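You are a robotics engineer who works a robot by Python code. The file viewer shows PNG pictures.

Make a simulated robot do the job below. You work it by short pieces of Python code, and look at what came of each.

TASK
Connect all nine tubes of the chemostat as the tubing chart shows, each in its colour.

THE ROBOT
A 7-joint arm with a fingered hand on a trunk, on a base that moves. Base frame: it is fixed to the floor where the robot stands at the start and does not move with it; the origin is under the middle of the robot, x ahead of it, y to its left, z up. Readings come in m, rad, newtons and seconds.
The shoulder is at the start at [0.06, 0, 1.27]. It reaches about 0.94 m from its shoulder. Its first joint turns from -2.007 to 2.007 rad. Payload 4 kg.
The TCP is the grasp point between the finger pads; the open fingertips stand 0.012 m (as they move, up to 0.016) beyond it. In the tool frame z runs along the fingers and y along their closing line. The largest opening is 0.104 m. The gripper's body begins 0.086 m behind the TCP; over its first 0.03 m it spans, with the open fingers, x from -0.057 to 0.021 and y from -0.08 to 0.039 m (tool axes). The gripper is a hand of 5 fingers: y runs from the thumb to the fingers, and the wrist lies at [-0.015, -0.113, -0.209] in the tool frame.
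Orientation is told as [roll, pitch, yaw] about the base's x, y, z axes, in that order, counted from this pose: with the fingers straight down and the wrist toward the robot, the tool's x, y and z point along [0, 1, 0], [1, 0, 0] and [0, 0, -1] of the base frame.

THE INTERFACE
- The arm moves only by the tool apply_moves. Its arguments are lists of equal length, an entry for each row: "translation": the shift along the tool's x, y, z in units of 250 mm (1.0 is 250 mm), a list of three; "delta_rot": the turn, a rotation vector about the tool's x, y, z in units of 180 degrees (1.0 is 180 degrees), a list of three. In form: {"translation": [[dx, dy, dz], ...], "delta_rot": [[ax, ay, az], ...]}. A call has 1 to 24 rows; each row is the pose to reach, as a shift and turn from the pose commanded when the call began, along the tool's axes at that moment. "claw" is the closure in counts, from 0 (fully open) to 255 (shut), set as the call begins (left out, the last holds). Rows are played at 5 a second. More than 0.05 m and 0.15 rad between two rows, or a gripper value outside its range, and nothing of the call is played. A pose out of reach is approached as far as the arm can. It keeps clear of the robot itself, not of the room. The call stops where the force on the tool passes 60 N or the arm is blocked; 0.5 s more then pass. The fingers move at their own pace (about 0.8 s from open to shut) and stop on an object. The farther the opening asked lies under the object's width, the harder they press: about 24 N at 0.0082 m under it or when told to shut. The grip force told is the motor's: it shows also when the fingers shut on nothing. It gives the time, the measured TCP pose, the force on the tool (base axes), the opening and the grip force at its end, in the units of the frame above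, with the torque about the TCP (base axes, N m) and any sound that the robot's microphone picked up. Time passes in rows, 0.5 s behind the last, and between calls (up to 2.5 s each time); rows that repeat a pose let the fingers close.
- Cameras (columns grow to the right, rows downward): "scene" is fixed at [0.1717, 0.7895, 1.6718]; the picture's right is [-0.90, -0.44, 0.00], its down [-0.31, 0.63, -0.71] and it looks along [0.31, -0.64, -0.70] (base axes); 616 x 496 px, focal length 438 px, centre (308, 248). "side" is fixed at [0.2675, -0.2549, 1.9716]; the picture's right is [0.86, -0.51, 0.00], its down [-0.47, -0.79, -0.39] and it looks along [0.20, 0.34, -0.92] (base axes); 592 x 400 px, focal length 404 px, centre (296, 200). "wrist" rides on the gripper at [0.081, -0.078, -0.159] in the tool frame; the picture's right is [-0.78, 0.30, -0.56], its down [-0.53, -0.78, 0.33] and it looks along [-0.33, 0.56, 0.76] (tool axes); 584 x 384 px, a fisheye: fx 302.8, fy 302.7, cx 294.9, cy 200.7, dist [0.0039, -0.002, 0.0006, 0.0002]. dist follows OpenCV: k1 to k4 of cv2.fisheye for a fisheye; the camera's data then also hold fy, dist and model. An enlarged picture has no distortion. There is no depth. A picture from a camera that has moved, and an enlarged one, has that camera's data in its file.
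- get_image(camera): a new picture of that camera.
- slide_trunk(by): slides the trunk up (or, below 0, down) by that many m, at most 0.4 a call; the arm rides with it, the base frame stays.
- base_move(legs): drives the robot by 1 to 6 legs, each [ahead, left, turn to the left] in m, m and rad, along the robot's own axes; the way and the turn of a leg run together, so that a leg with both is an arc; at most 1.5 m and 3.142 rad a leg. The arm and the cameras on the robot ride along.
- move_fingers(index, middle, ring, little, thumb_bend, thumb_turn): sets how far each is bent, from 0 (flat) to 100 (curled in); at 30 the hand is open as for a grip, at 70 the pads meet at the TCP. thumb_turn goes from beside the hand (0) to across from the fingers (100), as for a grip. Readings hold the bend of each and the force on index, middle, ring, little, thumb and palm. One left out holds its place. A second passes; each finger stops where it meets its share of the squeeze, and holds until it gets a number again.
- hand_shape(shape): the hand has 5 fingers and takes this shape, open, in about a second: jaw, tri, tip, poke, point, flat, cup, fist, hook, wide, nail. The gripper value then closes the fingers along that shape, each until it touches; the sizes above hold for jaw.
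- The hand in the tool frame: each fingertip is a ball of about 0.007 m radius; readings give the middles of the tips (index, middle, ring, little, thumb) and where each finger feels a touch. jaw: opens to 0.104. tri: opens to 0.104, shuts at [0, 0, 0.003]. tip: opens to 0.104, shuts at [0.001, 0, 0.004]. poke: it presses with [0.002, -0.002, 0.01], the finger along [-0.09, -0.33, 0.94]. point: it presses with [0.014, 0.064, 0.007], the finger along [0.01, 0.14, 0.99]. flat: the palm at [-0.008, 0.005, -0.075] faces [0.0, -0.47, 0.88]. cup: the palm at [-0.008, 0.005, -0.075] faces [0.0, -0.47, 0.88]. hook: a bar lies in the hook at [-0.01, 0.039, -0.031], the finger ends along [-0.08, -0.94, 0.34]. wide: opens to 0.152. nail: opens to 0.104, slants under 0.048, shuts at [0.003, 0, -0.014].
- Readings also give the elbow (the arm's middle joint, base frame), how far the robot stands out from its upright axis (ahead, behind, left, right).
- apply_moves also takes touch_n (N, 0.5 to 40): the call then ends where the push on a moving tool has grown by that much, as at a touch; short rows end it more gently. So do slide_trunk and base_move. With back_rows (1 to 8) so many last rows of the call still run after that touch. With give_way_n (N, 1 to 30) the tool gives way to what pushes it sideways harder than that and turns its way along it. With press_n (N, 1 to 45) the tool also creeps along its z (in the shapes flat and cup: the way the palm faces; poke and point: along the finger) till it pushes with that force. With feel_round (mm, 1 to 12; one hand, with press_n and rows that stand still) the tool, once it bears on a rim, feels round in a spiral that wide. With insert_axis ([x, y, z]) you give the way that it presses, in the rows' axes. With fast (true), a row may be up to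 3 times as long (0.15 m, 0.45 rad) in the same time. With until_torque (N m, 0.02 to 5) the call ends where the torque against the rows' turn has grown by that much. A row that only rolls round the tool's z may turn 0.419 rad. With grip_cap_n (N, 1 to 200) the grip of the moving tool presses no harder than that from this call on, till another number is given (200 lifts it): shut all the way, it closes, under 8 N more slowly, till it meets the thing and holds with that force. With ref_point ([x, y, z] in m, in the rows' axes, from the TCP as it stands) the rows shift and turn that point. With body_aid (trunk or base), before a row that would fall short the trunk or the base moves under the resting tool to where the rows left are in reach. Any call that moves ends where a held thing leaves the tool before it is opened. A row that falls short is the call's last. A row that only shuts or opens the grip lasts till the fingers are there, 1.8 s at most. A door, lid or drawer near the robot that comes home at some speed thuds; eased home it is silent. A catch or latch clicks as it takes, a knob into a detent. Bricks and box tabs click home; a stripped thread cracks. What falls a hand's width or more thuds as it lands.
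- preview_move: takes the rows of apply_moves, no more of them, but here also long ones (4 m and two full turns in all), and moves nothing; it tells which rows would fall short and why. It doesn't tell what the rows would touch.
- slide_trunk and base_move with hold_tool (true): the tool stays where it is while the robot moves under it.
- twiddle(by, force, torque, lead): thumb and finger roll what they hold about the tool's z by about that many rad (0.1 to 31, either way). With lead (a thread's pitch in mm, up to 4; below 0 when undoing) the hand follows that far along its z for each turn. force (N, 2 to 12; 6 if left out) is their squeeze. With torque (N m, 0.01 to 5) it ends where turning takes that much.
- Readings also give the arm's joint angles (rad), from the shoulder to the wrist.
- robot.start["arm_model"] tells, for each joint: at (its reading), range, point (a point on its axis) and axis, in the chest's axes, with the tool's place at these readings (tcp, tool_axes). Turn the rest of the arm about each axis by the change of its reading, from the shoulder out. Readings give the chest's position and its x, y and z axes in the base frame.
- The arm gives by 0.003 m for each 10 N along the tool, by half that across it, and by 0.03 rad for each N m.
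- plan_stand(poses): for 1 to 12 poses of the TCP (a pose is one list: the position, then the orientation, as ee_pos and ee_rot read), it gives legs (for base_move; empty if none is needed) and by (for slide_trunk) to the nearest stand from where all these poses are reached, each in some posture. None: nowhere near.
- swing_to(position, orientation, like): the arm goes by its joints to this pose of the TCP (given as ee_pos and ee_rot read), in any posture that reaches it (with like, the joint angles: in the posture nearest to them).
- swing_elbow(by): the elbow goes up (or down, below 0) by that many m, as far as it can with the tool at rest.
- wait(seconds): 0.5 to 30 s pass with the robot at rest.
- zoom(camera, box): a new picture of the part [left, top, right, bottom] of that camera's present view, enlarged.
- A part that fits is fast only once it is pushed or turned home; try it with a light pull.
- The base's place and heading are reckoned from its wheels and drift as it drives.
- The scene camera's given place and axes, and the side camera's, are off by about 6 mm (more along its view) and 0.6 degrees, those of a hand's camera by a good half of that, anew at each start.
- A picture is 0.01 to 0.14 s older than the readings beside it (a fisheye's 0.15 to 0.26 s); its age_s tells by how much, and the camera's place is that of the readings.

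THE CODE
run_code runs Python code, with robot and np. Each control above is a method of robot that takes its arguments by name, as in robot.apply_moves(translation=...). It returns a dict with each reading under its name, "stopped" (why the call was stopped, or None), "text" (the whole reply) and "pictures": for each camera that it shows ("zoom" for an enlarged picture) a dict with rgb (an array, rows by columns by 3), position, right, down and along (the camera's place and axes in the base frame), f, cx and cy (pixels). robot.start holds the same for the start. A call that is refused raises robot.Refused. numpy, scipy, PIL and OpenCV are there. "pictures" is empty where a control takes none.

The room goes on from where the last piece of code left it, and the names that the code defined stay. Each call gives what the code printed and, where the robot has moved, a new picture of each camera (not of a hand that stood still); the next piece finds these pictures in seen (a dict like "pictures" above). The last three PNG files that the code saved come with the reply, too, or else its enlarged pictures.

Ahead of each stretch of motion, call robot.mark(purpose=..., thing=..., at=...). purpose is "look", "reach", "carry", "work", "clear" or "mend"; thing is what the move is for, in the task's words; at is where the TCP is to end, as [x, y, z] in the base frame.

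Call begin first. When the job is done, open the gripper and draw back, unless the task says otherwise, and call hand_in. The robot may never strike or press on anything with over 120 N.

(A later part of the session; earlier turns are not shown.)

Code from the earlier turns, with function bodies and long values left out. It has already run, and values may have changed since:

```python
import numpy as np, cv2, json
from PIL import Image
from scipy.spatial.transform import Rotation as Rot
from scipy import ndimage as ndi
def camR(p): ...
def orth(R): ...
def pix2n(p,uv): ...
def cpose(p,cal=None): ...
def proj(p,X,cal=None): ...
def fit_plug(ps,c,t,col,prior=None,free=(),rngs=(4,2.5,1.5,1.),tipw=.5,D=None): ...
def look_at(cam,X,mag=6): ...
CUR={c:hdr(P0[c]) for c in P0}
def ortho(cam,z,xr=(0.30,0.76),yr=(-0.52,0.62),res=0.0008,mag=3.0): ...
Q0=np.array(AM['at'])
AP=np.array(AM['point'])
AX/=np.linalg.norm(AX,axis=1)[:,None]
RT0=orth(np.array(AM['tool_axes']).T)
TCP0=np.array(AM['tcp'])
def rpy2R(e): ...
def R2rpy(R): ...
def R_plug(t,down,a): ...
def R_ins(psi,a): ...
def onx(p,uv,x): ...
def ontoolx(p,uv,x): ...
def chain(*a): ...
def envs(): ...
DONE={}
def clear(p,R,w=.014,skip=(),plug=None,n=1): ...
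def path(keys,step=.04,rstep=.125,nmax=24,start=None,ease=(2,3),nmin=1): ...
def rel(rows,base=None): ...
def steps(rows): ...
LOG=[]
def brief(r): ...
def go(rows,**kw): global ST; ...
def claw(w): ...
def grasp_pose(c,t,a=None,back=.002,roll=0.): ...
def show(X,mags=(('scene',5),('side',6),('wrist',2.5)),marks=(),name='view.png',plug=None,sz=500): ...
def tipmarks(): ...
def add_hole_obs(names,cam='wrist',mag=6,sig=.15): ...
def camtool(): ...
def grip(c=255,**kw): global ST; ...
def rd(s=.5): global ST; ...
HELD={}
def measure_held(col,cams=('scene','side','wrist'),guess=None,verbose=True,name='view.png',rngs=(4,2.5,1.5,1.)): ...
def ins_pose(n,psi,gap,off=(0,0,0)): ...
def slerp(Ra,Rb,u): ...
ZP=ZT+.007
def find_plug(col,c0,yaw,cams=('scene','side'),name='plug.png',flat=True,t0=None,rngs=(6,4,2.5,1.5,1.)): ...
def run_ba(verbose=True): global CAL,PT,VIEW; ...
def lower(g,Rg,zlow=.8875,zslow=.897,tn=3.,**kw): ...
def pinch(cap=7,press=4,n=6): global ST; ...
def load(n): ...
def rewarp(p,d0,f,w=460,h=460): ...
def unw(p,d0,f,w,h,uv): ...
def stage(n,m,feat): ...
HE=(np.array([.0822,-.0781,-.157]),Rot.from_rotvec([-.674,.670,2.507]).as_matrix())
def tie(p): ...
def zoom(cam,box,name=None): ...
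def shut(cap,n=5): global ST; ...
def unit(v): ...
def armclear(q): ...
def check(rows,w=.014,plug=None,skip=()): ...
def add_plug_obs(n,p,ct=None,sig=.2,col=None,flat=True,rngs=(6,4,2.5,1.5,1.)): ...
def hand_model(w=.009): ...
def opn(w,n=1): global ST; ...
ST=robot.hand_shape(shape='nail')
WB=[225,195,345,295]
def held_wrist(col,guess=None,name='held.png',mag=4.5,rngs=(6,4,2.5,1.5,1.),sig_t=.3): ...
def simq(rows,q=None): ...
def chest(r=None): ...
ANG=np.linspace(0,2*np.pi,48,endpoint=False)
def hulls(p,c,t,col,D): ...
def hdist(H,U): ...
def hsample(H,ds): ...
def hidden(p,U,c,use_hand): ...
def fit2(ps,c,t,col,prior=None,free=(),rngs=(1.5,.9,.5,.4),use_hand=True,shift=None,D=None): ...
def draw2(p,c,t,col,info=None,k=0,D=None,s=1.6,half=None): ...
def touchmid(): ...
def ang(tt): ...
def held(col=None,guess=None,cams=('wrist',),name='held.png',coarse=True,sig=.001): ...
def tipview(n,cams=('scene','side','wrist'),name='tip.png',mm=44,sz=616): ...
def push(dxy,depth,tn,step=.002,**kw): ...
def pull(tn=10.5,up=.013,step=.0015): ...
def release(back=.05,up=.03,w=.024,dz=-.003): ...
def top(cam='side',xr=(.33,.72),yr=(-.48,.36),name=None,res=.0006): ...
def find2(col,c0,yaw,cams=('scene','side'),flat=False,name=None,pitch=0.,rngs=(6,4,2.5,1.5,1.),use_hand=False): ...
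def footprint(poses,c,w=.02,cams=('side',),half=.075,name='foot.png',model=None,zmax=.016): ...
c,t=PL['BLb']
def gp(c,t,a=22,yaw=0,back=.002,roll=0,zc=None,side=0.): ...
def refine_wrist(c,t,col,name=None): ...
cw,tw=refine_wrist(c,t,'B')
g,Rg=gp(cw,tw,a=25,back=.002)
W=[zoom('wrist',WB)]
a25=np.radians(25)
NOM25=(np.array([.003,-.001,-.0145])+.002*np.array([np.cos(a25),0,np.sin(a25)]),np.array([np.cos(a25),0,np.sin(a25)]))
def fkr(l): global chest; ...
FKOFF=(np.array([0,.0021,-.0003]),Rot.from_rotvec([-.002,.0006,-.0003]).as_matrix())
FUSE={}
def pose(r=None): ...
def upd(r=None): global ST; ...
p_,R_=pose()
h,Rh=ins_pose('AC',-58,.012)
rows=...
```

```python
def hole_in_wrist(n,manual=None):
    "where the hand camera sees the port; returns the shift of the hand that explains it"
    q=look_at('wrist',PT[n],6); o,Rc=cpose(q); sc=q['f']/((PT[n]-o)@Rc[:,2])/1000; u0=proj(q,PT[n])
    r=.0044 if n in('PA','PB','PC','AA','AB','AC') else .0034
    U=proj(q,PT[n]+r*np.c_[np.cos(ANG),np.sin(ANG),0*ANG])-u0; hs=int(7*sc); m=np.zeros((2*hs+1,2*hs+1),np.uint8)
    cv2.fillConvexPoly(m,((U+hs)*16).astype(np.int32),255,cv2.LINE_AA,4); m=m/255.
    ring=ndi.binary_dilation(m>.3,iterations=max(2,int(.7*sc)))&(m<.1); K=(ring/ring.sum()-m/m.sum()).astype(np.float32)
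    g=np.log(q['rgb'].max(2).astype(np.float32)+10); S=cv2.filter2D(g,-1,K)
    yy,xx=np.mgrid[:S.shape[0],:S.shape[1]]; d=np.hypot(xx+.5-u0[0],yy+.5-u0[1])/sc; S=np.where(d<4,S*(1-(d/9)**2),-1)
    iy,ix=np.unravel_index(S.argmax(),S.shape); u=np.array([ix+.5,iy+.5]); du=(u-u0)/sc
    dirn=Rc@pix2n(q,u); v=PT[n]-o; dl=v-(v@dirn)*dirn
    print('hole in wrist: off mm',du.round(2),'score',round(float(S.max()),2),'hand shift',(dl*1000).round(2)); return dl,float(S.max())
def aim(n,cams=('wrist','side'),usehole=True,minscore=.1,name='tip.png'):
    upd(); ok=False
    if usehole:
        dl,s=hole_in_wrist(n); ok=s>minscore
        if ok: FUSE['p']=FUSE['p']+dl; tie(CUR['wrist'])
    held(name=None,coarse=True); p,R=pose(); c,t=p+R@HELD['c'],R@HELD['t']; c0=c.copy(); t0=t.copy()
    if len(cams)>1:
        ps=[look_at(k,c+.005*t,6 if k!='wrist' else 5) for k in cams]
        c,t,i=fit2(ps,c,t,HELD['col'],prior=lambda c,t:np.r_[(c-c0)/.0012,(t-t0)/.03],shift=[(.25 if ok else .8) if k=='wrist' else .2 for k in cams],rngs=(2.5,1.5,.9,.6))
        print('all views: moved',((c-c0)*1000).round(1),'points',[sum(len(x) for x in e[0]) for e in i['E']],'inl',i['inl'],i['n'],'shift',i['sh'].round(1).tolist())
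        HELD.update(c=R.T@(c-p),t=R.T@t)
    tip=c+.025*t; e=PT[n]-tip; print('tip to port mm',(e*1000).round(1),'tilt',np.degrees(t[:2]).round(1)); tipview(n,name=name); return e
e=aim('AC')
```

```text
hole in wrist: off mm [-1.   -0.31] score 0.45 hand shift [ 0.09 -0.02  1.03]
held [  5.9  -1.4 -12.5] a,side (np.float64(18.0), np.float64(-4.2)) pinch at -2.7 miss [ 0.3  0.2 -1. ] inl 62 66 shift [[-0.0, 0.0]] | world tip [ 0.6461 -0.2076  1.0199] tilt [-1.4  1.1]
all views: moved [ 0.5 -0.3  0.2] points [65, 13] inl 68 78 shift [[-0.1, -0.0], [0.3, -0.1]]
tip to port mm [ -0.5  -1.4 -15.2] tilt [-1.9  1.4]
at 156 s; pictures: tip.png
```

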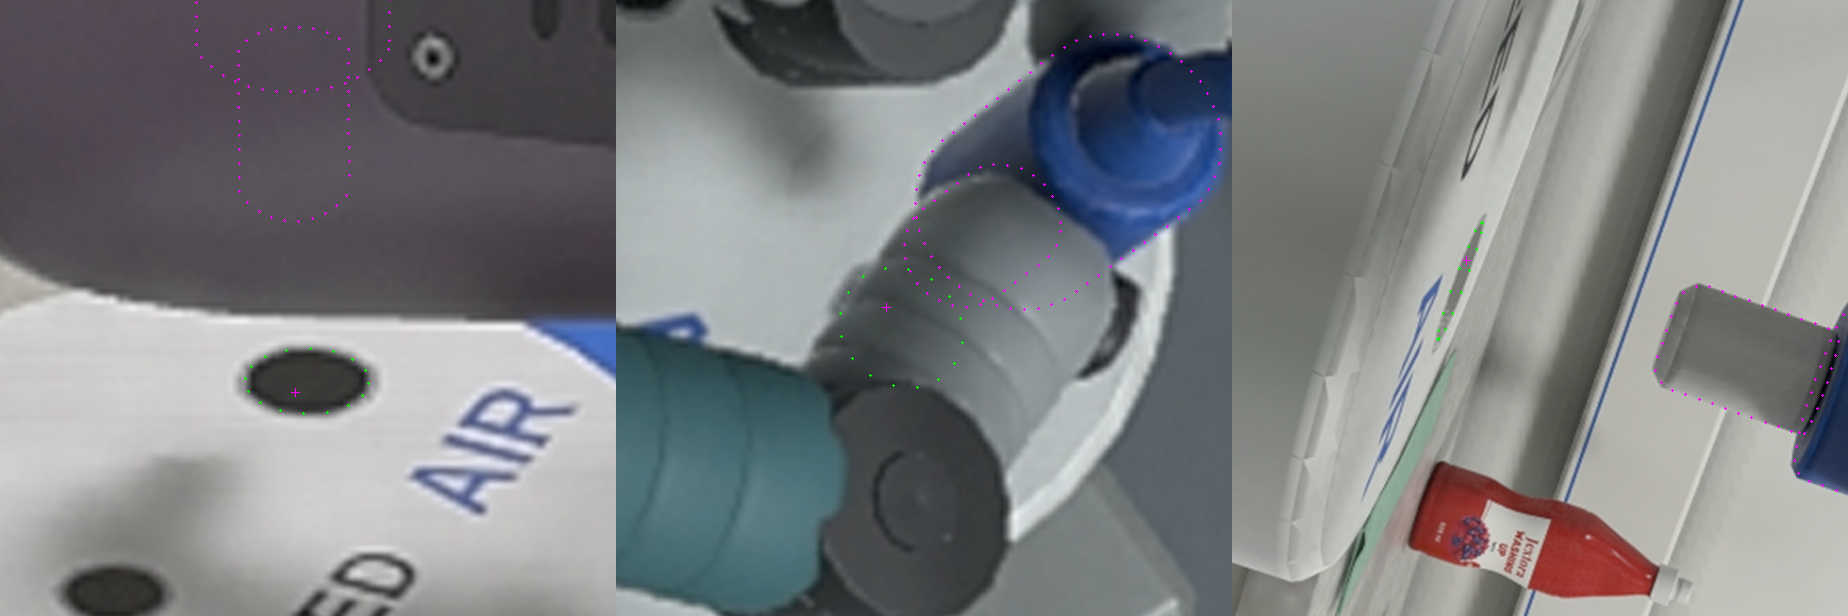

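```python
def heard(): return [l for l in ST['text'].split('\n') if l.startswith('heard')]
def enter(n,tn=4.,off=(0,0,0)):
    p,R=pose(); z=R[:,2]-(R[:,2]@(R@HELD['t']))*(R@HELD['t']); psi=np.degrees(np.arctan2(z[1],z[0]))
    tip0=p+R@(HELD['c']+.025*HELD['t']); gap=tip0[2]-PT[n][2]
    h,Rh=ins_pose(n,psi,min(.004,gap),off); k=max(2,int(np.ceil(max(np.linalg.norm(h-p)/.005,Rot.from_matrix(Rh@R.T).magnitude()/.06))))
    rows=[]
    for i in range(k):
        u=(i+1)/k; v=min(1,1.4*u); Ri=slerp(R,Rh,v); t1=h+Rh@(HELD['c']+.025*HELD['t']); tp=np.r_[(tip0+(t1-tip0)*v)[:2],(tip0+(t1-tip0)*u)[2]]
        rows.append((tp-Ri@(HELD['c']+.025*HELD['t']),Ri))
    rows+=[(h-[0,0,d],Rh) for d in np.arange(.002,min(.004,gap)+.0111,.002)]
    robot.mark(purpose='work',thing='push the tube end into '+NAME[n],at=(h-[0,0,.014]).tolist())
    go(rows,touch_n=tn); p,R=pose(); dep=PT[n][2]-(p+R@(HELD['c']+.025*HELD['t']))[2]; print('depth mm',round(dep*1000,1)); return dep
def home(d=.011):
    push([0,0],d,12,step=.0018); return any('snap' in h or 'click' in h for h in heard())
def tug():
    F=ST['contact_force'][2]; up=max(F,0)/1300+.0028; p,R=pose(); n=4
    go([(p+[0,0,up*(i+1)/n],R) for i in range(n)]); return ST['contact_force'][2]
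NAME={'GLU':'the glucose bottle','LAC':'the lactose bottle','ACE':'the acetate bottle'}
for k in '123': NAME['IN'+k]='IN '+k; NAME['OUT'+k]='OUT '+k
for k in 'ABC': NAME['F'+k]='FEED of column '+k; NAME['A'+k]='AIR of column '+k; NAME['P'+k]='port %s of the air pump'%k
def seat(n,**kw):
    dep=enter(n,**kw); ok=any('snap' in h for h in heard())
    if dep>.003 and ST['width']>.004:
        ok=home(.0165-min(dep,.010)) or ok
        if ok: print('pull N',tug())
    tipview(n); print('snapped',ok); return ok
seat('AC')
```

```text
t 158.0 stop stopped in row 10: the force on the tool changed by as much as was asked; the commanded pose now lies on the row's line, as far along as the tool got pos [0.6538, -0.2204, 1.0251] F [-0.6, 0.4, 0.0] T [0.02, 0.0, 0.0] w 0.0067 grip 12.3 ff [11.2, 0.1, 0.0, 0.0, 11.7, 0.0]
  q [-0.588, 1.412, -1.203, 1.874, 0.03, -0.874, -0.103] elbow [0.3479, 0.1893, 1.2281] trunk [-0.753, 0.237] tips [0.0054, 0.0089, -0.0134] [0.0024, -0.0121, -0.0159]
  > touch: [[0.0048, 0.0054, -0.0146], -, -, -, [0.003, -0.0079, -0.0151]]
  > joints allow a turn about the tool's z of: [5.76, -3.665]
  > stops so far: 1
  > stopped in row 10: the force on the tool changed by as much as was asked; the commanded pose now lies on the row's line, as far along as the tool got
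  off [ 0.1763 -0.4747  3.0172] [ 0.18 -0.   -0.03]
depth mm 6.8
t 159.6 stop None pos [0.653, -0.2197, 1.0212] F [1.1, 0.5, 9.1] T [0.16, 0.05, -0.02] w 0.0067 grip 11.9 ff [12.1, 0.1, 0.1, 0.1, 11.6, 0.1]
  q [-0.588, 1.422, -1.196, 1.873, 0.052, -0.883, -0.108] elbow [0.3493, 0.1918, 1.2229] trunk [-0.753, 0.237] tips [0.0054, 0.0089, -0.0134] [0.001, -0.012, -0.0159]
  > touch: [[0.0033, 0.0057, -0.0133], -, -, -, [0.0029, -0.0069, -0.0157]]
  > joints allow a turn about the tool's z of: [5.76, -3.491]
  > stops so far: 1
  off [0.0335 0.584  5.858 ] [ 0.17 -0.47  0.03]
  sank 3.6
snapped False
at 160 s; pictures: scene, wrist, side, tip.png
```

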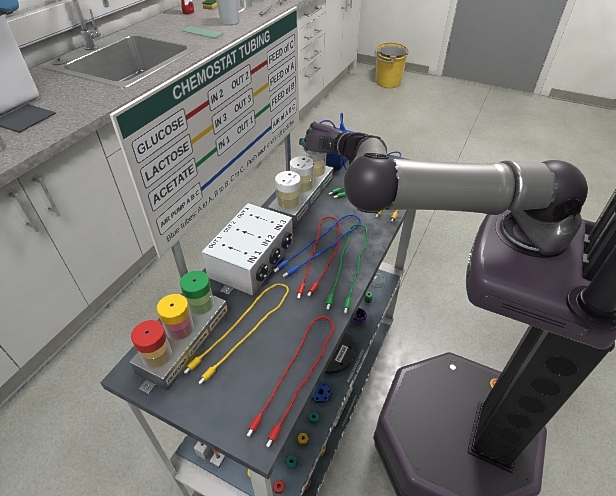

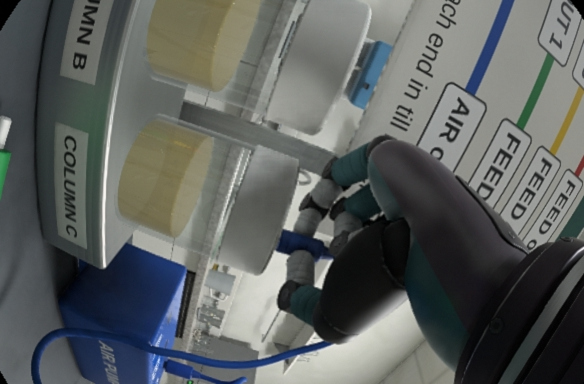

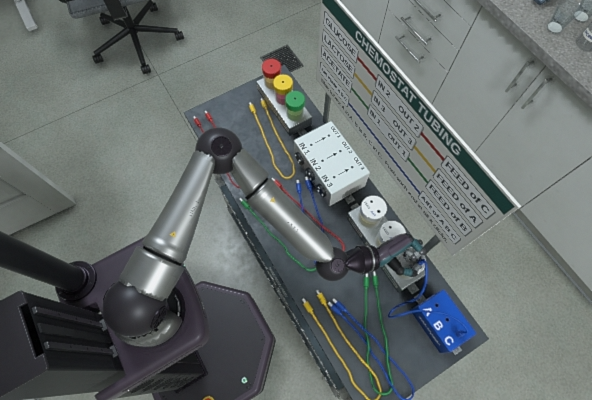

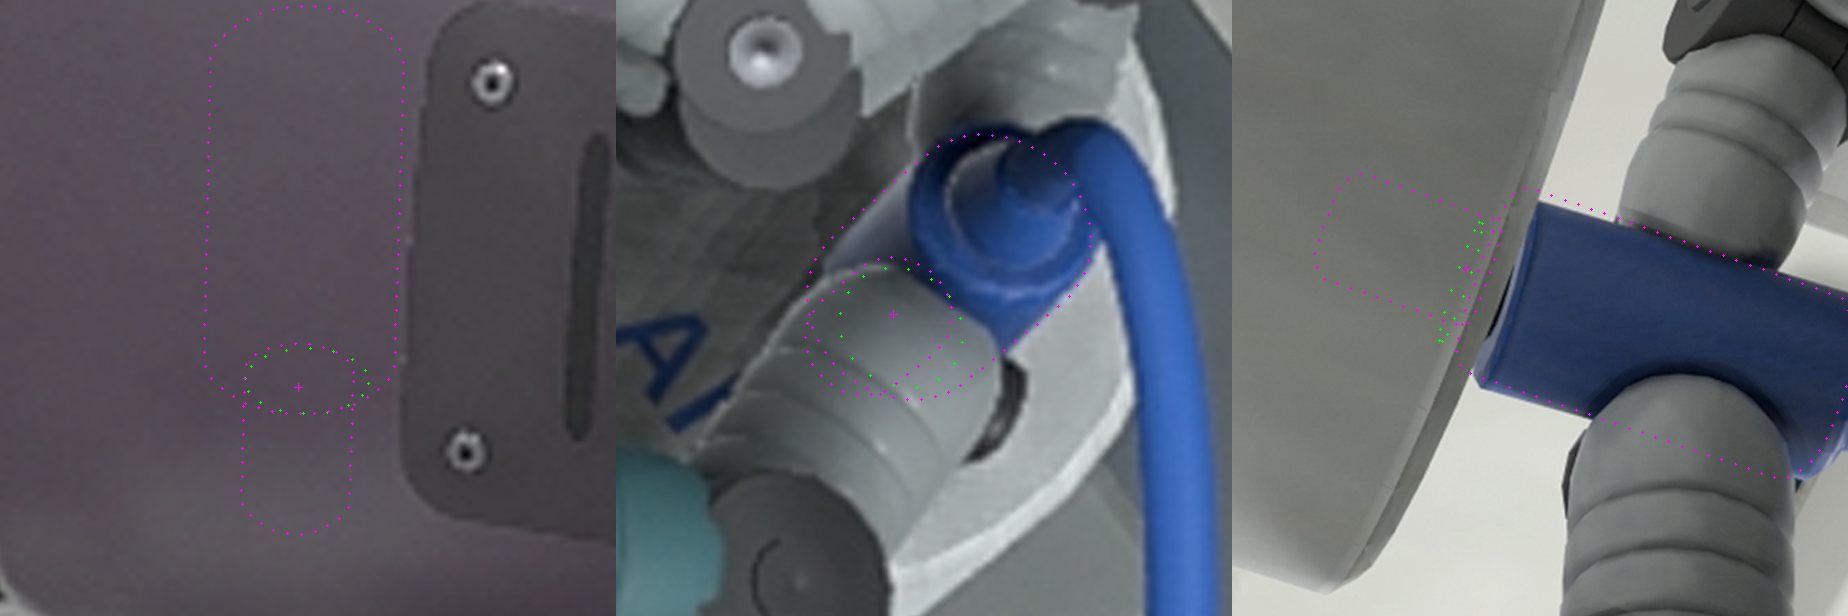

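```python
import inspect
p,R=pose()
robot.mark(purpose='work',thing='push the blue tube end home in AIR of column C',at=(p-[0,0,.005]).tolist())
push([0,0],.0055,12,step=.0014); print(heard()); tipview('AC')
```

```text
t 160.8 stop None pos [0.6537, -0.2207, 1.016] F [0.2, 0.8, 11.3] T [0.13, 0.07, 0.0] w 0.0067 grip 11.7 ff [11.7, 0.0, 0.0, 0.0, 12.4, 0.0]
  q [-0.583, 1.435, -1.189, 1.866, 0.065, -0.885, -0.112] elbow [0.3464, 0.1914, 1.2217] trunk [-0.753, 0.237] tips [0.0054, 0.0089, -0.0134] [0.001, -0.012, -0.0159]
  > touch: [[0.0044, 0.0054, -0.0143], -, -, -, [0.0009, -0.0068, -0.0149]]
  > joints allow a turn about the tool's z of: [5.76, -3.491]
  > heard: snap
  > stops so far: 1
  off [ 0.7602 -1.5281 -0.0443] [-0.05  0.11  0.  ]
  sank 5.4
['heard: snap']
at 161 s; pictures: scene, wrist, side, tip.png
```

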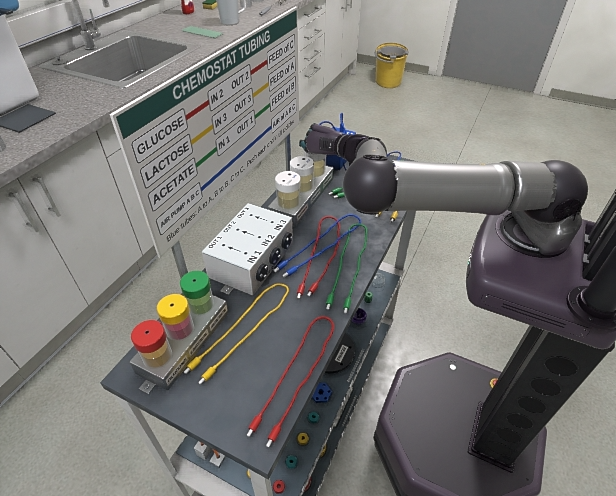

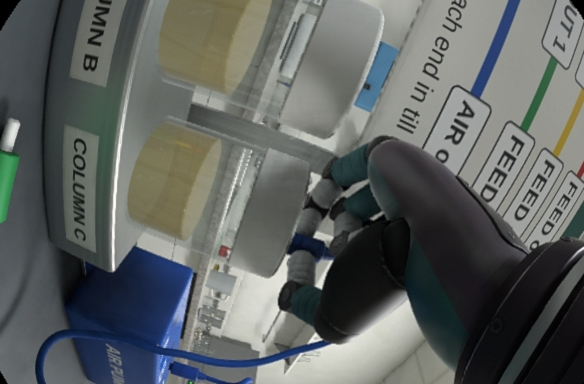

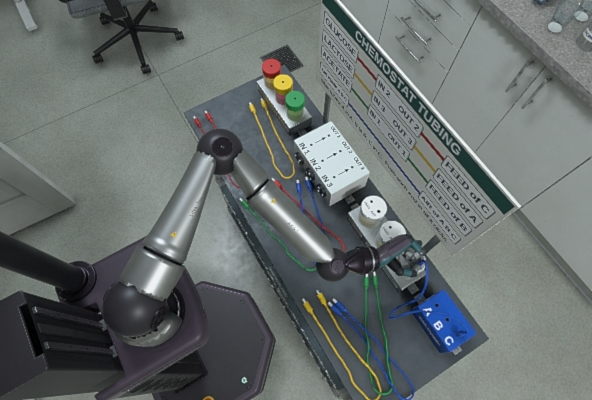

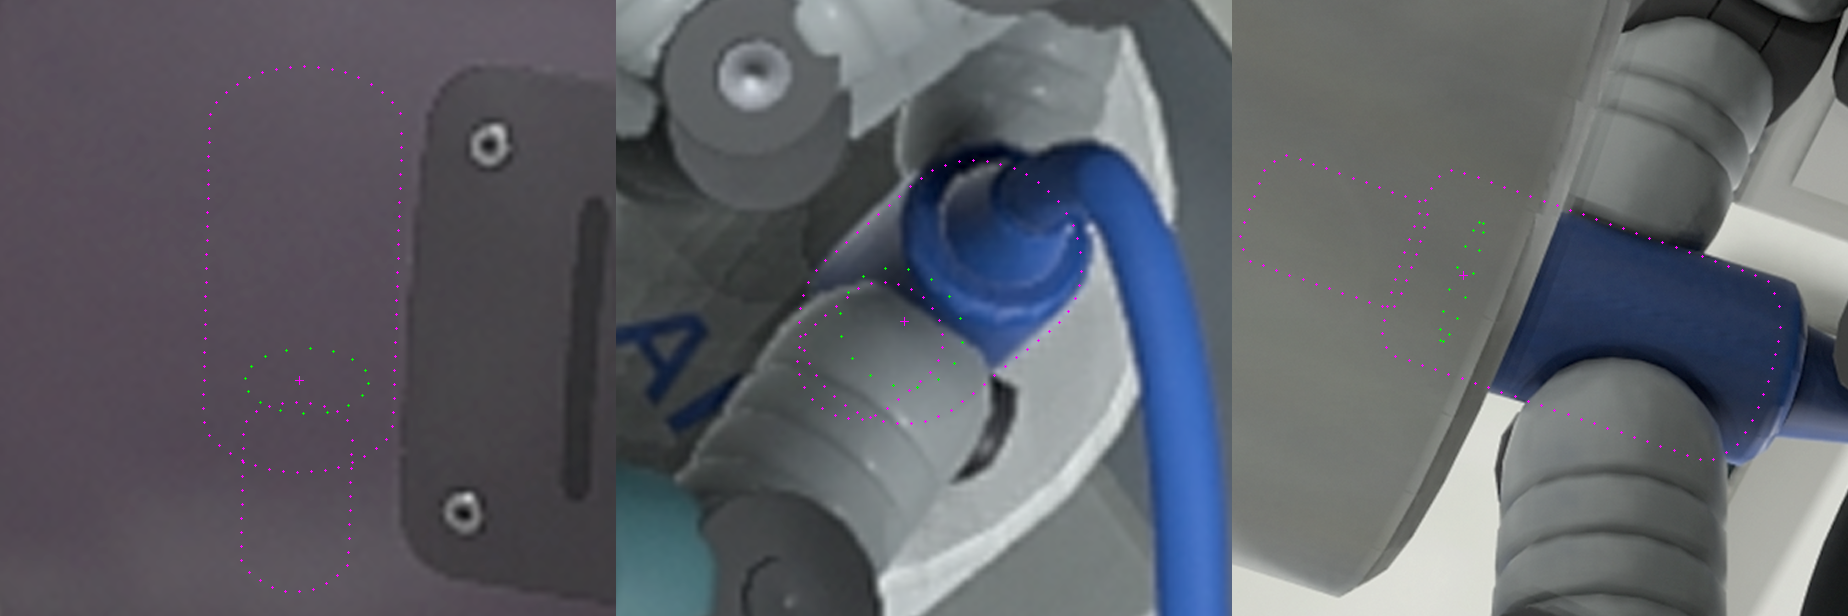

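```python
p,R=pose()
robot.mark(purpose='work',thing='light pull on the blue tube end in AIR of column C',at=(p+[0,0,.009]).tolist())
go([(p+[0,0,.009*(i+1)/4],R) for i in range(4)]); tipview('AC')
```

```text
t 162.1 stop None pos [0.6534, -0.2211, 1.0191] F [0.1, 0.1, -2.5] T [-0.05, -0.03, 0.02] w 0.006 grip 11.7 ff [11.3, 0.0, 0.0, 0.0, 10.8, 0.0]
  q [-0.586, 1.422, -1.194, 1.874, 0.049, -0.883, -0.112] elbow [0.3475, 0.1948, 1.2252] trunk [-0.753, 0.237] tips [0.0054, 0.0089, -0.0134] [0.0029, -0.012, -0.0155]
  > touch: [[0.0054, 0.0045, -0.0137], -, -, -, [0.003, -0.0078, -0.0149]]
  > joints allow a turn about the tool's z of: [5.76, -3.491]
  > stops so far: 1
  off [-0.6694 -0.7134 -5.7436] [-0.14  0.32 -0.07]
at 162 s; pictures: scene, wrist, side, tip.png
```

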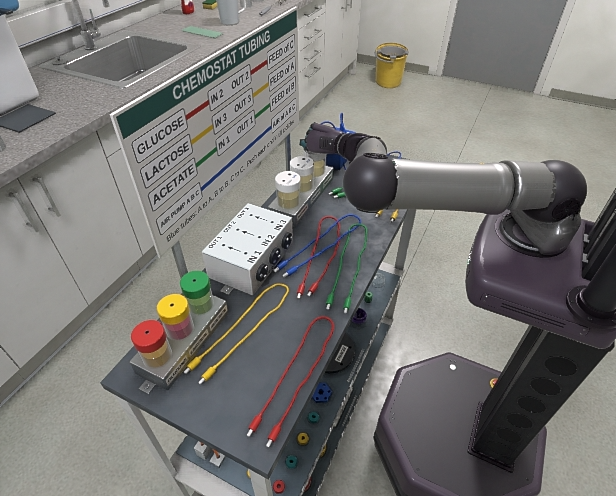

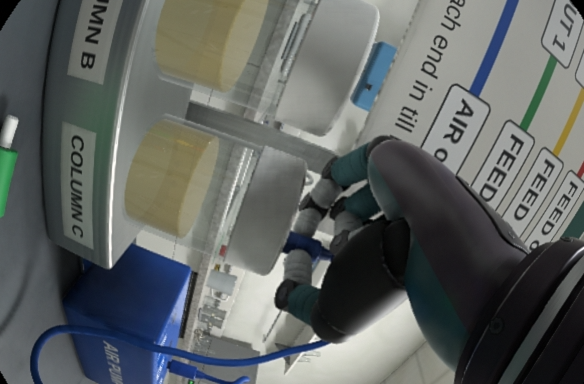

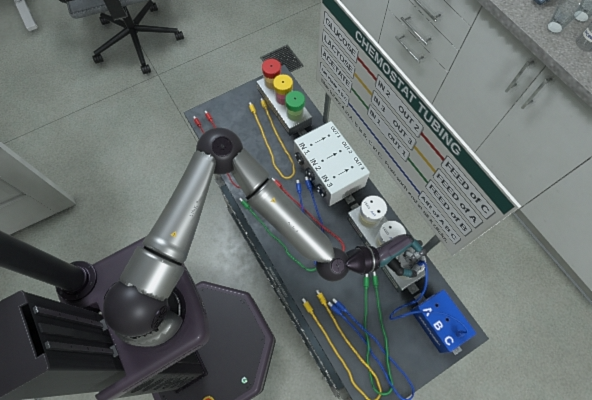

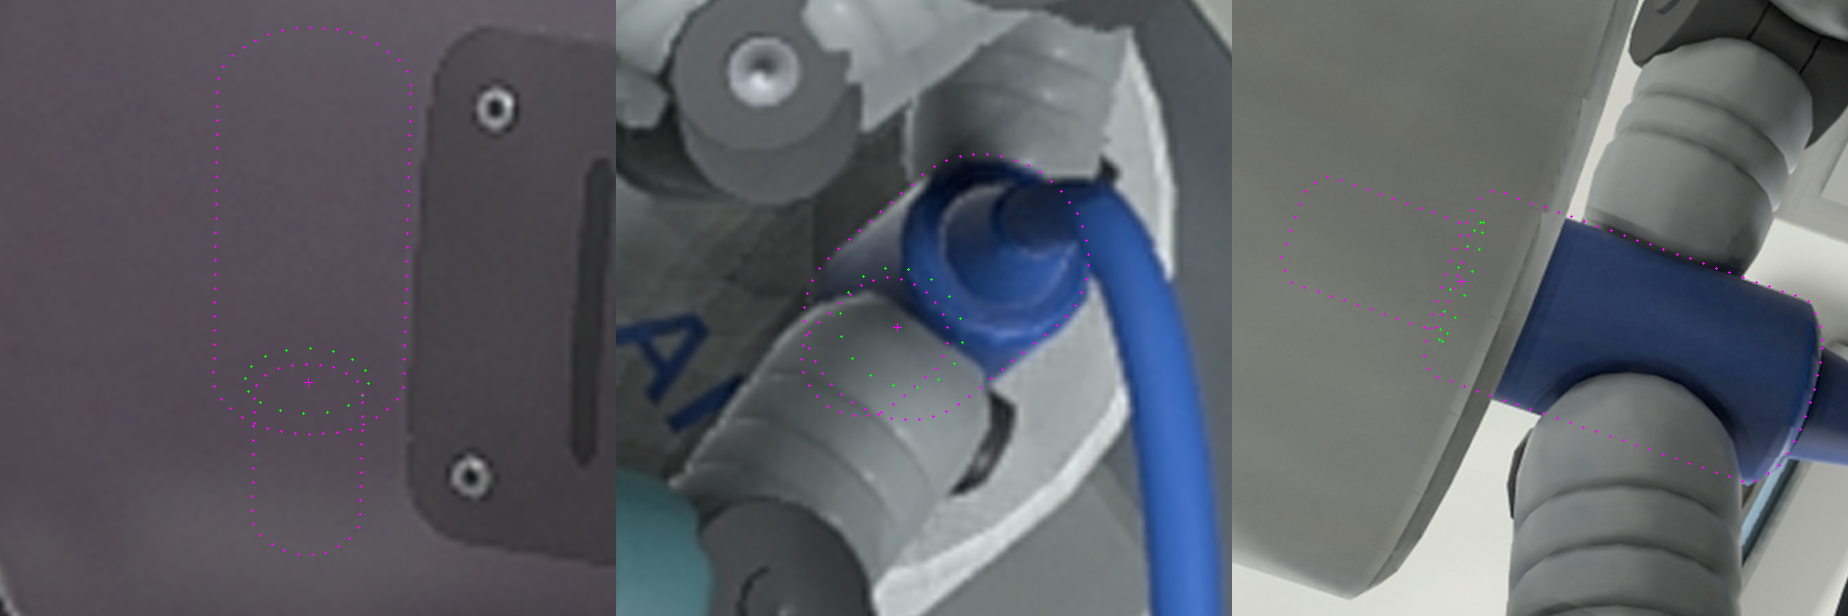

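```python
DONE['AC']='B'
a=ortho('scene',ZP-.002,xr=(.33,.66),yr=(-.26,.36),res=.0004,mag=5); Image.fromarray(a).save('top_scene.png')
b=ortho('side',ZP-.002,xr=(.33,.70),yr=(-.50,.0),res=.0004,mag=5); Image.fromarray(b).save('top_side.png')
for r in LOG:
    if r.get('shape')=='nail': print(r['time'],r['width'],r['bend'],r['fingertips'][0],r['fingertips'][4])
```

```text
20.3 0.0268 [71.0, 93.0, 95.0, 96.0, 50.0, 100.0] [0.0023, 0.0196, -0.0135] [0.0018, -0.0213, -0.0152]
21.4 0.0268 [71.0, 93.0, 95.0, 96.0, 50.0, 100.0] [0.0013, 0.0209, -0.0134] [0.0018, -0.0213, -0.0152]
84.0 0.022 [72.0, 93.0, 95.0, 96.0, 50.0, 100.0] [0.0027, 0.0182, -0.0139] [0.0035, -0.0189, -0.015]
84.5 0.0222 [72.0, 93.0, 95.0, 96.0, 50.0, 100.0] [0.0027, 0.0182, -0.0139] [0.0035, -0.0189, -0.015]
86.9 0.0219 [72.0, 93.0, 95.0, 96.0, 50.0, 100.0] [0.0027, 0.0182, -0.0139] [0.0035, -0.0189, -0.015]
88.8 0.0084 [74.0, 98.0, 100.0, 100.0, 50.0, 100.0] [0.0034, 0.01, -0.014] [0.0021, -0.0138, -0.0153]
90.0 0.0084 [74.0, 99.0, 100.0, 100.0, 50.0, 100.0] [0.0034, 0.01, -0.014] [0.0021, -0.0138, -0.0153]
95.9 0.0076 [75.0, 100.0, 100.0, 100.0, 50.0, 100.0] [0.004, 0.0107, -0.0145] [0.0024, -0.0141, -0.0152]
108.0 0.0076 [75.0, 100.0, 100.0, 100.0, 50.0, 100.0] [0.004, 0.0107, -0.0145] [0.0024, -0.0141, -0.0152]
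124.5 0.0075 [75.0, 100.0, 100.0, 100.0, 50.0, 100.0] [0.004, 0.0107, -0.0145] [0.0024, -0.0141, -0.0152]
132.5 0.0069 [75.0, 100.0, 100.0, 100.0, 50.0, 100.0] [0.0042, 0.0088, -0.0138] [0.0018, -0.013, -0.015]
134.7 0.0068 [75.0, 100.0, 100.0, 100.0, 50.0, 100.0] [0.0042, 0.0108, -0.0129] [0.0009, -0.0116, -0.0158]
136.9 0.0061 [75.0, 100.0, 100.0, 100.0, 50.0, 100.0] [0.0035, 0.009, -0.0133] [0.0032, -0.0135, -0.0155]
139.1 0.0248 [71.0, 93.0, 95.0, 96.0, 50.0, 100.0] [0.0031, 0.0195, -0.0138] [0.0022, -0.0197, -0.0159]
143.9 0.0204 [72.0, 93.0, 95.0, 96.0, 50.0, 100.0] [0.0031, 0.0176, -0.0131] [0.0015, -0.019, -0.0148]
146.1 0.021 [72.0, 93.0, 95.0, 96.0, 50.0, 100.0] [0.0025, 0.0175, -0.0142] [0.0025, -0.0187, -0.0145]
148.1 0.0072 [75.0, 100.0, 100.0, 100.0, 50.0, 100.0] [0.0054, 0.0108, -0.0143] [0.0023, -0.0128, -0.0155]
149.7 0.0068 [75.0, 100.0, 100.0, 100.0, 50.0, 100.0] [0.0054, 0.0089, -0.0134] [0.0024, -0.0121, -0.0159]
154.9 0.0068 [75.0, 100.0, 100.0, 100.0, 50.0, 100.0] [0.0054, 0.0089, -0.0134] [0.0024, -0.0121, -0.0159]
155.6 0.0068 [75.0, 100.0, 100.0, 100.0, 50.0, 100.0] [0.0054, 0.0089, -0.0134] [0.0024, -0.0121, -0.0159]
158.0 0.0067 [75.0, 100.0, 100.0, 100.0, 50.0, 100.0] [0.0054, 0.0089, -0.0134] [0.0024, -0.0121, -0.0159]
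159.6 0.0067 [75.0, 100.0, 100.0, 100.0, 50.0, 100.0] [0.0054, 0.0089, -0.0134] [0.001, -0.012, -0.0159]
160.8 0.0067 [75.0, 100.0, 100.0, 100.0, 50.0, 100.0] [0.0054, 0.0089, -0.0134] [0.001, -0.012, -0.0159]
162.1 0.006 [75.0, 100.0, 100.0, 100.0, 50.0, 100.0] [0.0054, 0.0089, -0.0134] [0.0029, -0.012, -0.0155]
at 162 s; pictures: top_scene.png, top_side.png
```

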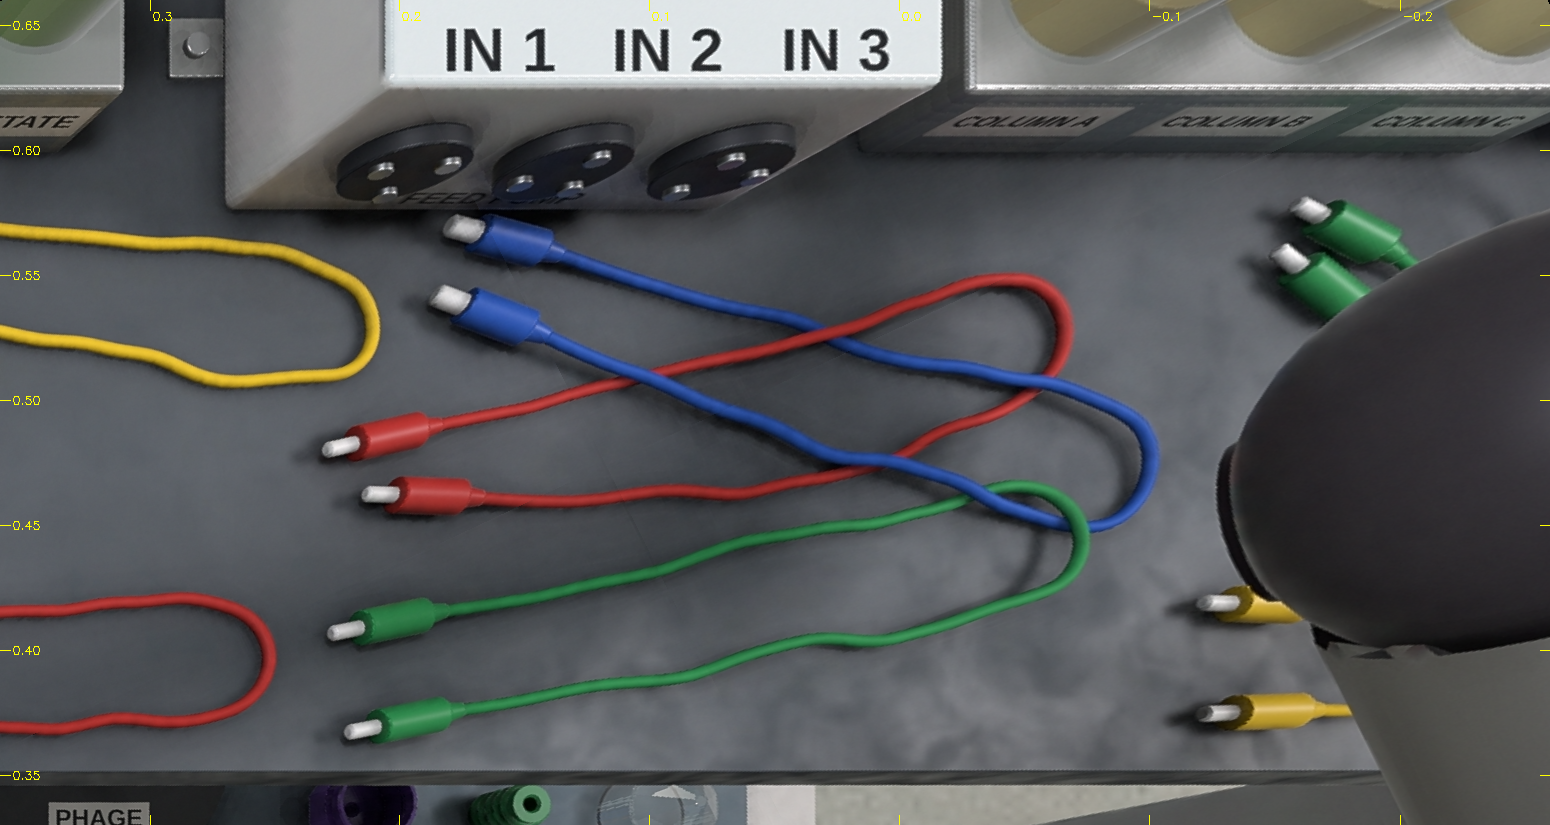

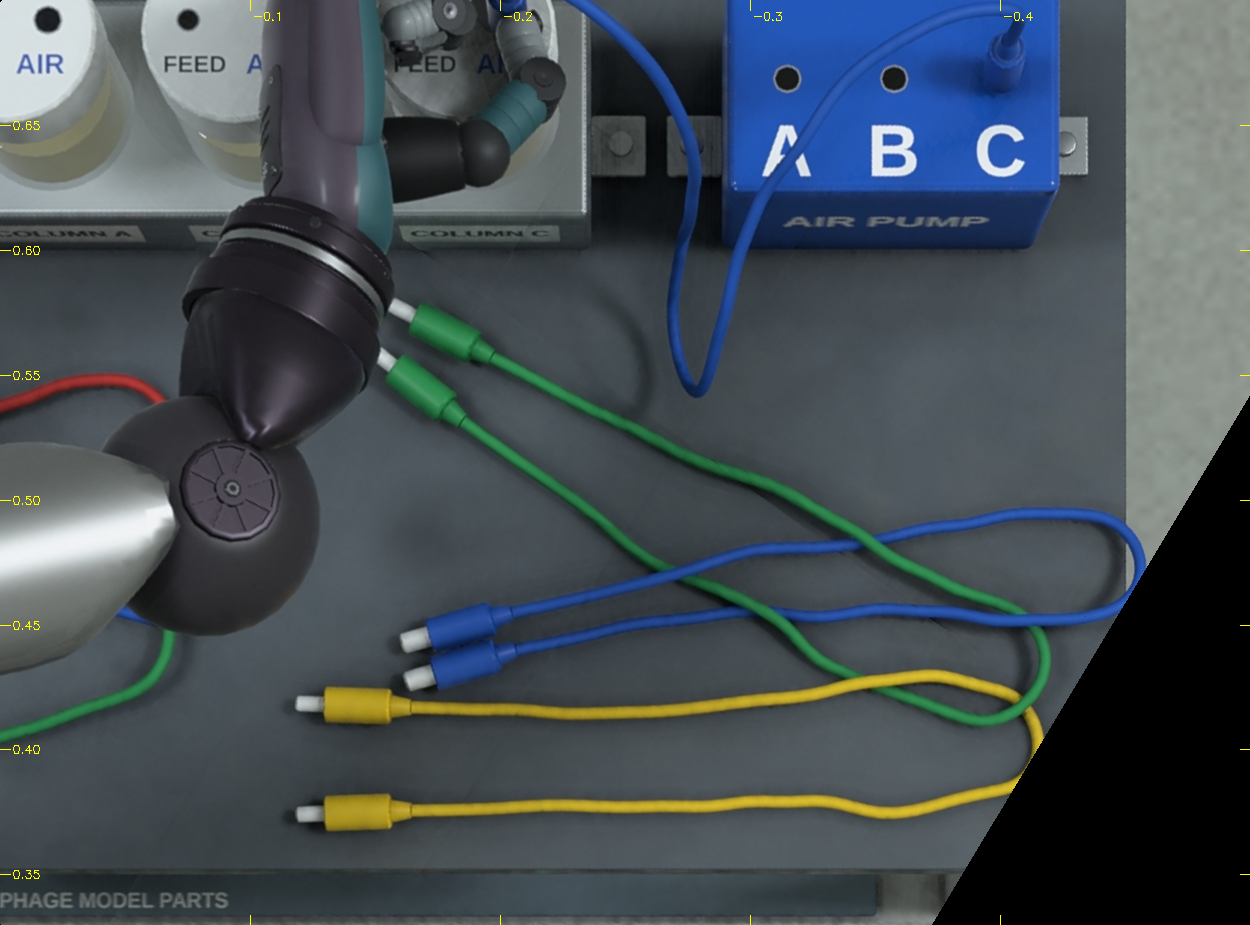

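```python
for r in LOG:
    if r.get('shape')!='nail' and r['time']<135:
        print(r['time'],r.get('shape'),'z',r['ee_pos'],'F',r['contact_force'],'w',r['width'],'g',r['grasp_force'],r['fingertips'][0],r['fingertips'][4],[t for t in (r.get('touch') or []) if t is not None and t!='-'],(r['stopped'] or '')[:30])
```

```text
4.3 tip z [0.4793, 0.523, 0.9237] F [-0.3, -0.5, -0.1] w 0.0287 g 0.0 [0.0002, 0.0201, 0.0046] [-0.0001, -0.0217, 0.0031] [] 
6.8 tip z [0.4805, 0.5228, 0.8923] F [-0.3, -1.0, 2.1] w 0.0287 g 0.1 [0.0002, 0.0201, 0.0046] [-0.0001, -0.0217, 0.0031] [[-0.0054, -0.0237, 0.011]] 
7.7 tip z [0.48, 0.5233, 0.8923] F [-0.6, 0.4, 2.9] w 0.0125 g 0.1 [0.0013, 0.0119, 0.0039] [0.0008, -0.0155, 0.0029] [[-0.0026, 0.0105, 0.0089], [-0.0039, -0.0155, 0.0109]] 
8.2 tip z [0.4801, 0.5232, 0.8921] F [0.2, -0.1, 3.1] w 0.0096 g 24.0 [0.0008, 0.0076, 0.0027] [0.0003, -0.0131, 0.0022] [[0.0006, 0.0046, 0.0053], [-0.0002, -0.0082, 0.004]] 
10.1 tip z [0.4764, 0.4391, 1.0404] F [-0.4, 0.0, 0.3] w 0.0002 g 19.5 [0.0023, 0.0027, 0.0041] [-0.0007, -0.0081, 0.0037] [] stopped in row 7: the held thi
24.3 tip z [0.5085, 0.5054, 0.9122] F [-0.2, 0.0, 0.8] w 0.0212 g 0.1 [0.001, 0.0136, 0.0036] [-0.0002, -0.0164, 0.0017] [] 
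26.8 tip z [0.5103, 0.5017, 0.8937] F [0.3, -0.9, 2.1] w 0.0224 g 0.0 [-0.0003, 0.0178, 0.0032] [0.0001, -0.019, 0.0024] [[-0.0053, 0.0187, 0.0105]] stopped in row 8: the force on
29.3 tip z [0.5098, 0.5027, 0.8928] F [-0.8, -1.4, 4.2] w 0.0096 g 6.8 [0.0014, 0.01, 0.0041] [-0.0003, -0.0127, 0.0022] [[-0.001, 0.0067, 0.0064], [-0.0012, -0.008, 0.005]] 
30.7 tip z [0.5092, 0.5018, 0.9205] F [0.1, 0.1, -0.3] w 0.0081 g 2.8 [0.0012, 0.011, 0.0034] [-0.0003, -0.0127, 0.0022] [[0.0005, 0.0061, 0.0062], [-0.0008, -0.0075, 0.0048]] 
31.7 tip z [0.5091, 0.5015, 0.9205] F [0.5, -0.2, 0.3] w 0.008 g 3.5 [0.0012, 0.011, 0.0034] [-0.0003, -0.0127, 0.0022] [[0.0003, 0.0066, 0.0058], [-0.0009, -0.007, 0.0059]] 
33.5 tip z [0.5042, 0.3991, 1.0427] F [0.6, 0.2, -0.3] w 0.0 g 3.1 [0.0016, 0.0043, 0.004] [-0.0002, -0.0085, 0.0027] [] stopped in row 7: the held thi
34.0 tip z [0.5026, 0.3992, 1.0443] F [-0.7, 0.2, -0.3] w 0.0 g 6.8 [0.0021, 0.0039, 0.0037] [-0.0001, -0.0074, 0.0033] [] 
36.2 tip z [0.4455, 0.5003, 0.9094] F [-0.5, 0.7, -0.3] w 0.0187 g 0.0 [0.0, 0.0179, 0.004] [0.0004, -0.0178, 0.0034] [] 
38.1 tip z [0.4456, 0.4997, 0.8928] F [-0.2, 0.0, 0.7] w 0.0214 g 0.0 [0.0, 0.0179, 0.004] [0.0004, -0.0178, 0.0034] [[-0.0053, 0.0172, 0.0115]] stopped in row 7: the force on
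40.2 tip z [0.4457, 0.4996, 0.8933] F [0.1, -0.6, 1.2] w 0.0076 g 12.2 [0.0001, 0.0086, 0.0043] [0.0, -0.0117, 0.0031] [[0.0003, 0.0044, 0.0047], [-0.001, -0.0083, 0.0043]] 
41.2 tip z [0.4455, 0.5011, 0.9076] F [0.2, 0.2, 0.1] w 0.0076 g 11.5 [0.0001, 0.0086, 0.0043] [0.0, -0.0117, 0.0031] [[0.0002, 0.0049, 0.0057], [-0.0006, -0.0079, 0.004]] 
43.6 tip z [0.4498, 0.4012, 0.9824] F [0.3, 0.3, -0.2] w 0.0075 g 12.1 [0.0001, 0.0086, 0.0043] [0.0, -0.0117, 0.0031] [[0.0002, 0.0055, 0.0056], [-0.0011, -0.0087, 0.0035]] 
47.9 tip z [0.5581, -0.1298, 1.1168] F [0.6, 0.0, -0.7] w 0.0001 g 0.1 [0.0019, 0.0021, 0.0032] [-0.0006, -0.0088, 0.004] [] stopped in row 20: the held th
51.6 tip z [0.5589, -0.13, 1.1167] F [-0.3, -0.2, -0.6] w 0.0001 g 11.9 [0.0022, 0.0038, 0.0043] [-0.0009, -0.0083, 0.0041] [] 
70.0 tip z [0.4996, -0.2556, 0.914] F [-0.1, -1.0, -0.7] w 0.0221 g 0.1 [0.0002, 0.0172, 0.004] [0.0006, -0.019, 0.0029] [] 
70.5 tip z [0.5015, -0.2542, 0.9129] F [0.1, -0.1, 0.4] w 0.0221 g 0.1 [0.0002, 0.0172, 0.004] [0.0006, -0.019, 0.0029] [] 
72.4 tip z [0.5003, -0.2561, 0.894] F [0.3, 0.8, 0.3] w 0.0221 g 0.0 [0.0002, 0.0172, 0.004] [0.0006, -0.019, 0.0029] [] stopped in row 7: the arm was 
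75.2 tip z [0.5004, -0.2564, 0.8942] F [-0.3, 0.3, 1.3] w 0.0097 g 11.9 [0.0008, 0.0107, 0.0027] [0.0017, -0.0103, 0.0017] [[0.0004, 0.0063, 0.0049], [-0.0005, -0.0053, 0.0046]] 
76.8 tip z [0.5001, -0.2563, 0.893] F [-0.4, -0.6, -0.1] w 0.0217 g 0.0 [-0.0001, 0.0171, 0.0036] [0.0, -0.0181, 0.0033] [] 
78.5 tip z [0.503, -0.262, 0.9331] F [0.0, -0.1, 0.4] w 0.0218 g 0.1 [-0.0001, 0.0171, 0.0036] [0.0, -0.0181, 0.0033] []
at 162 s; pictures: none, as the robot has not moved
```

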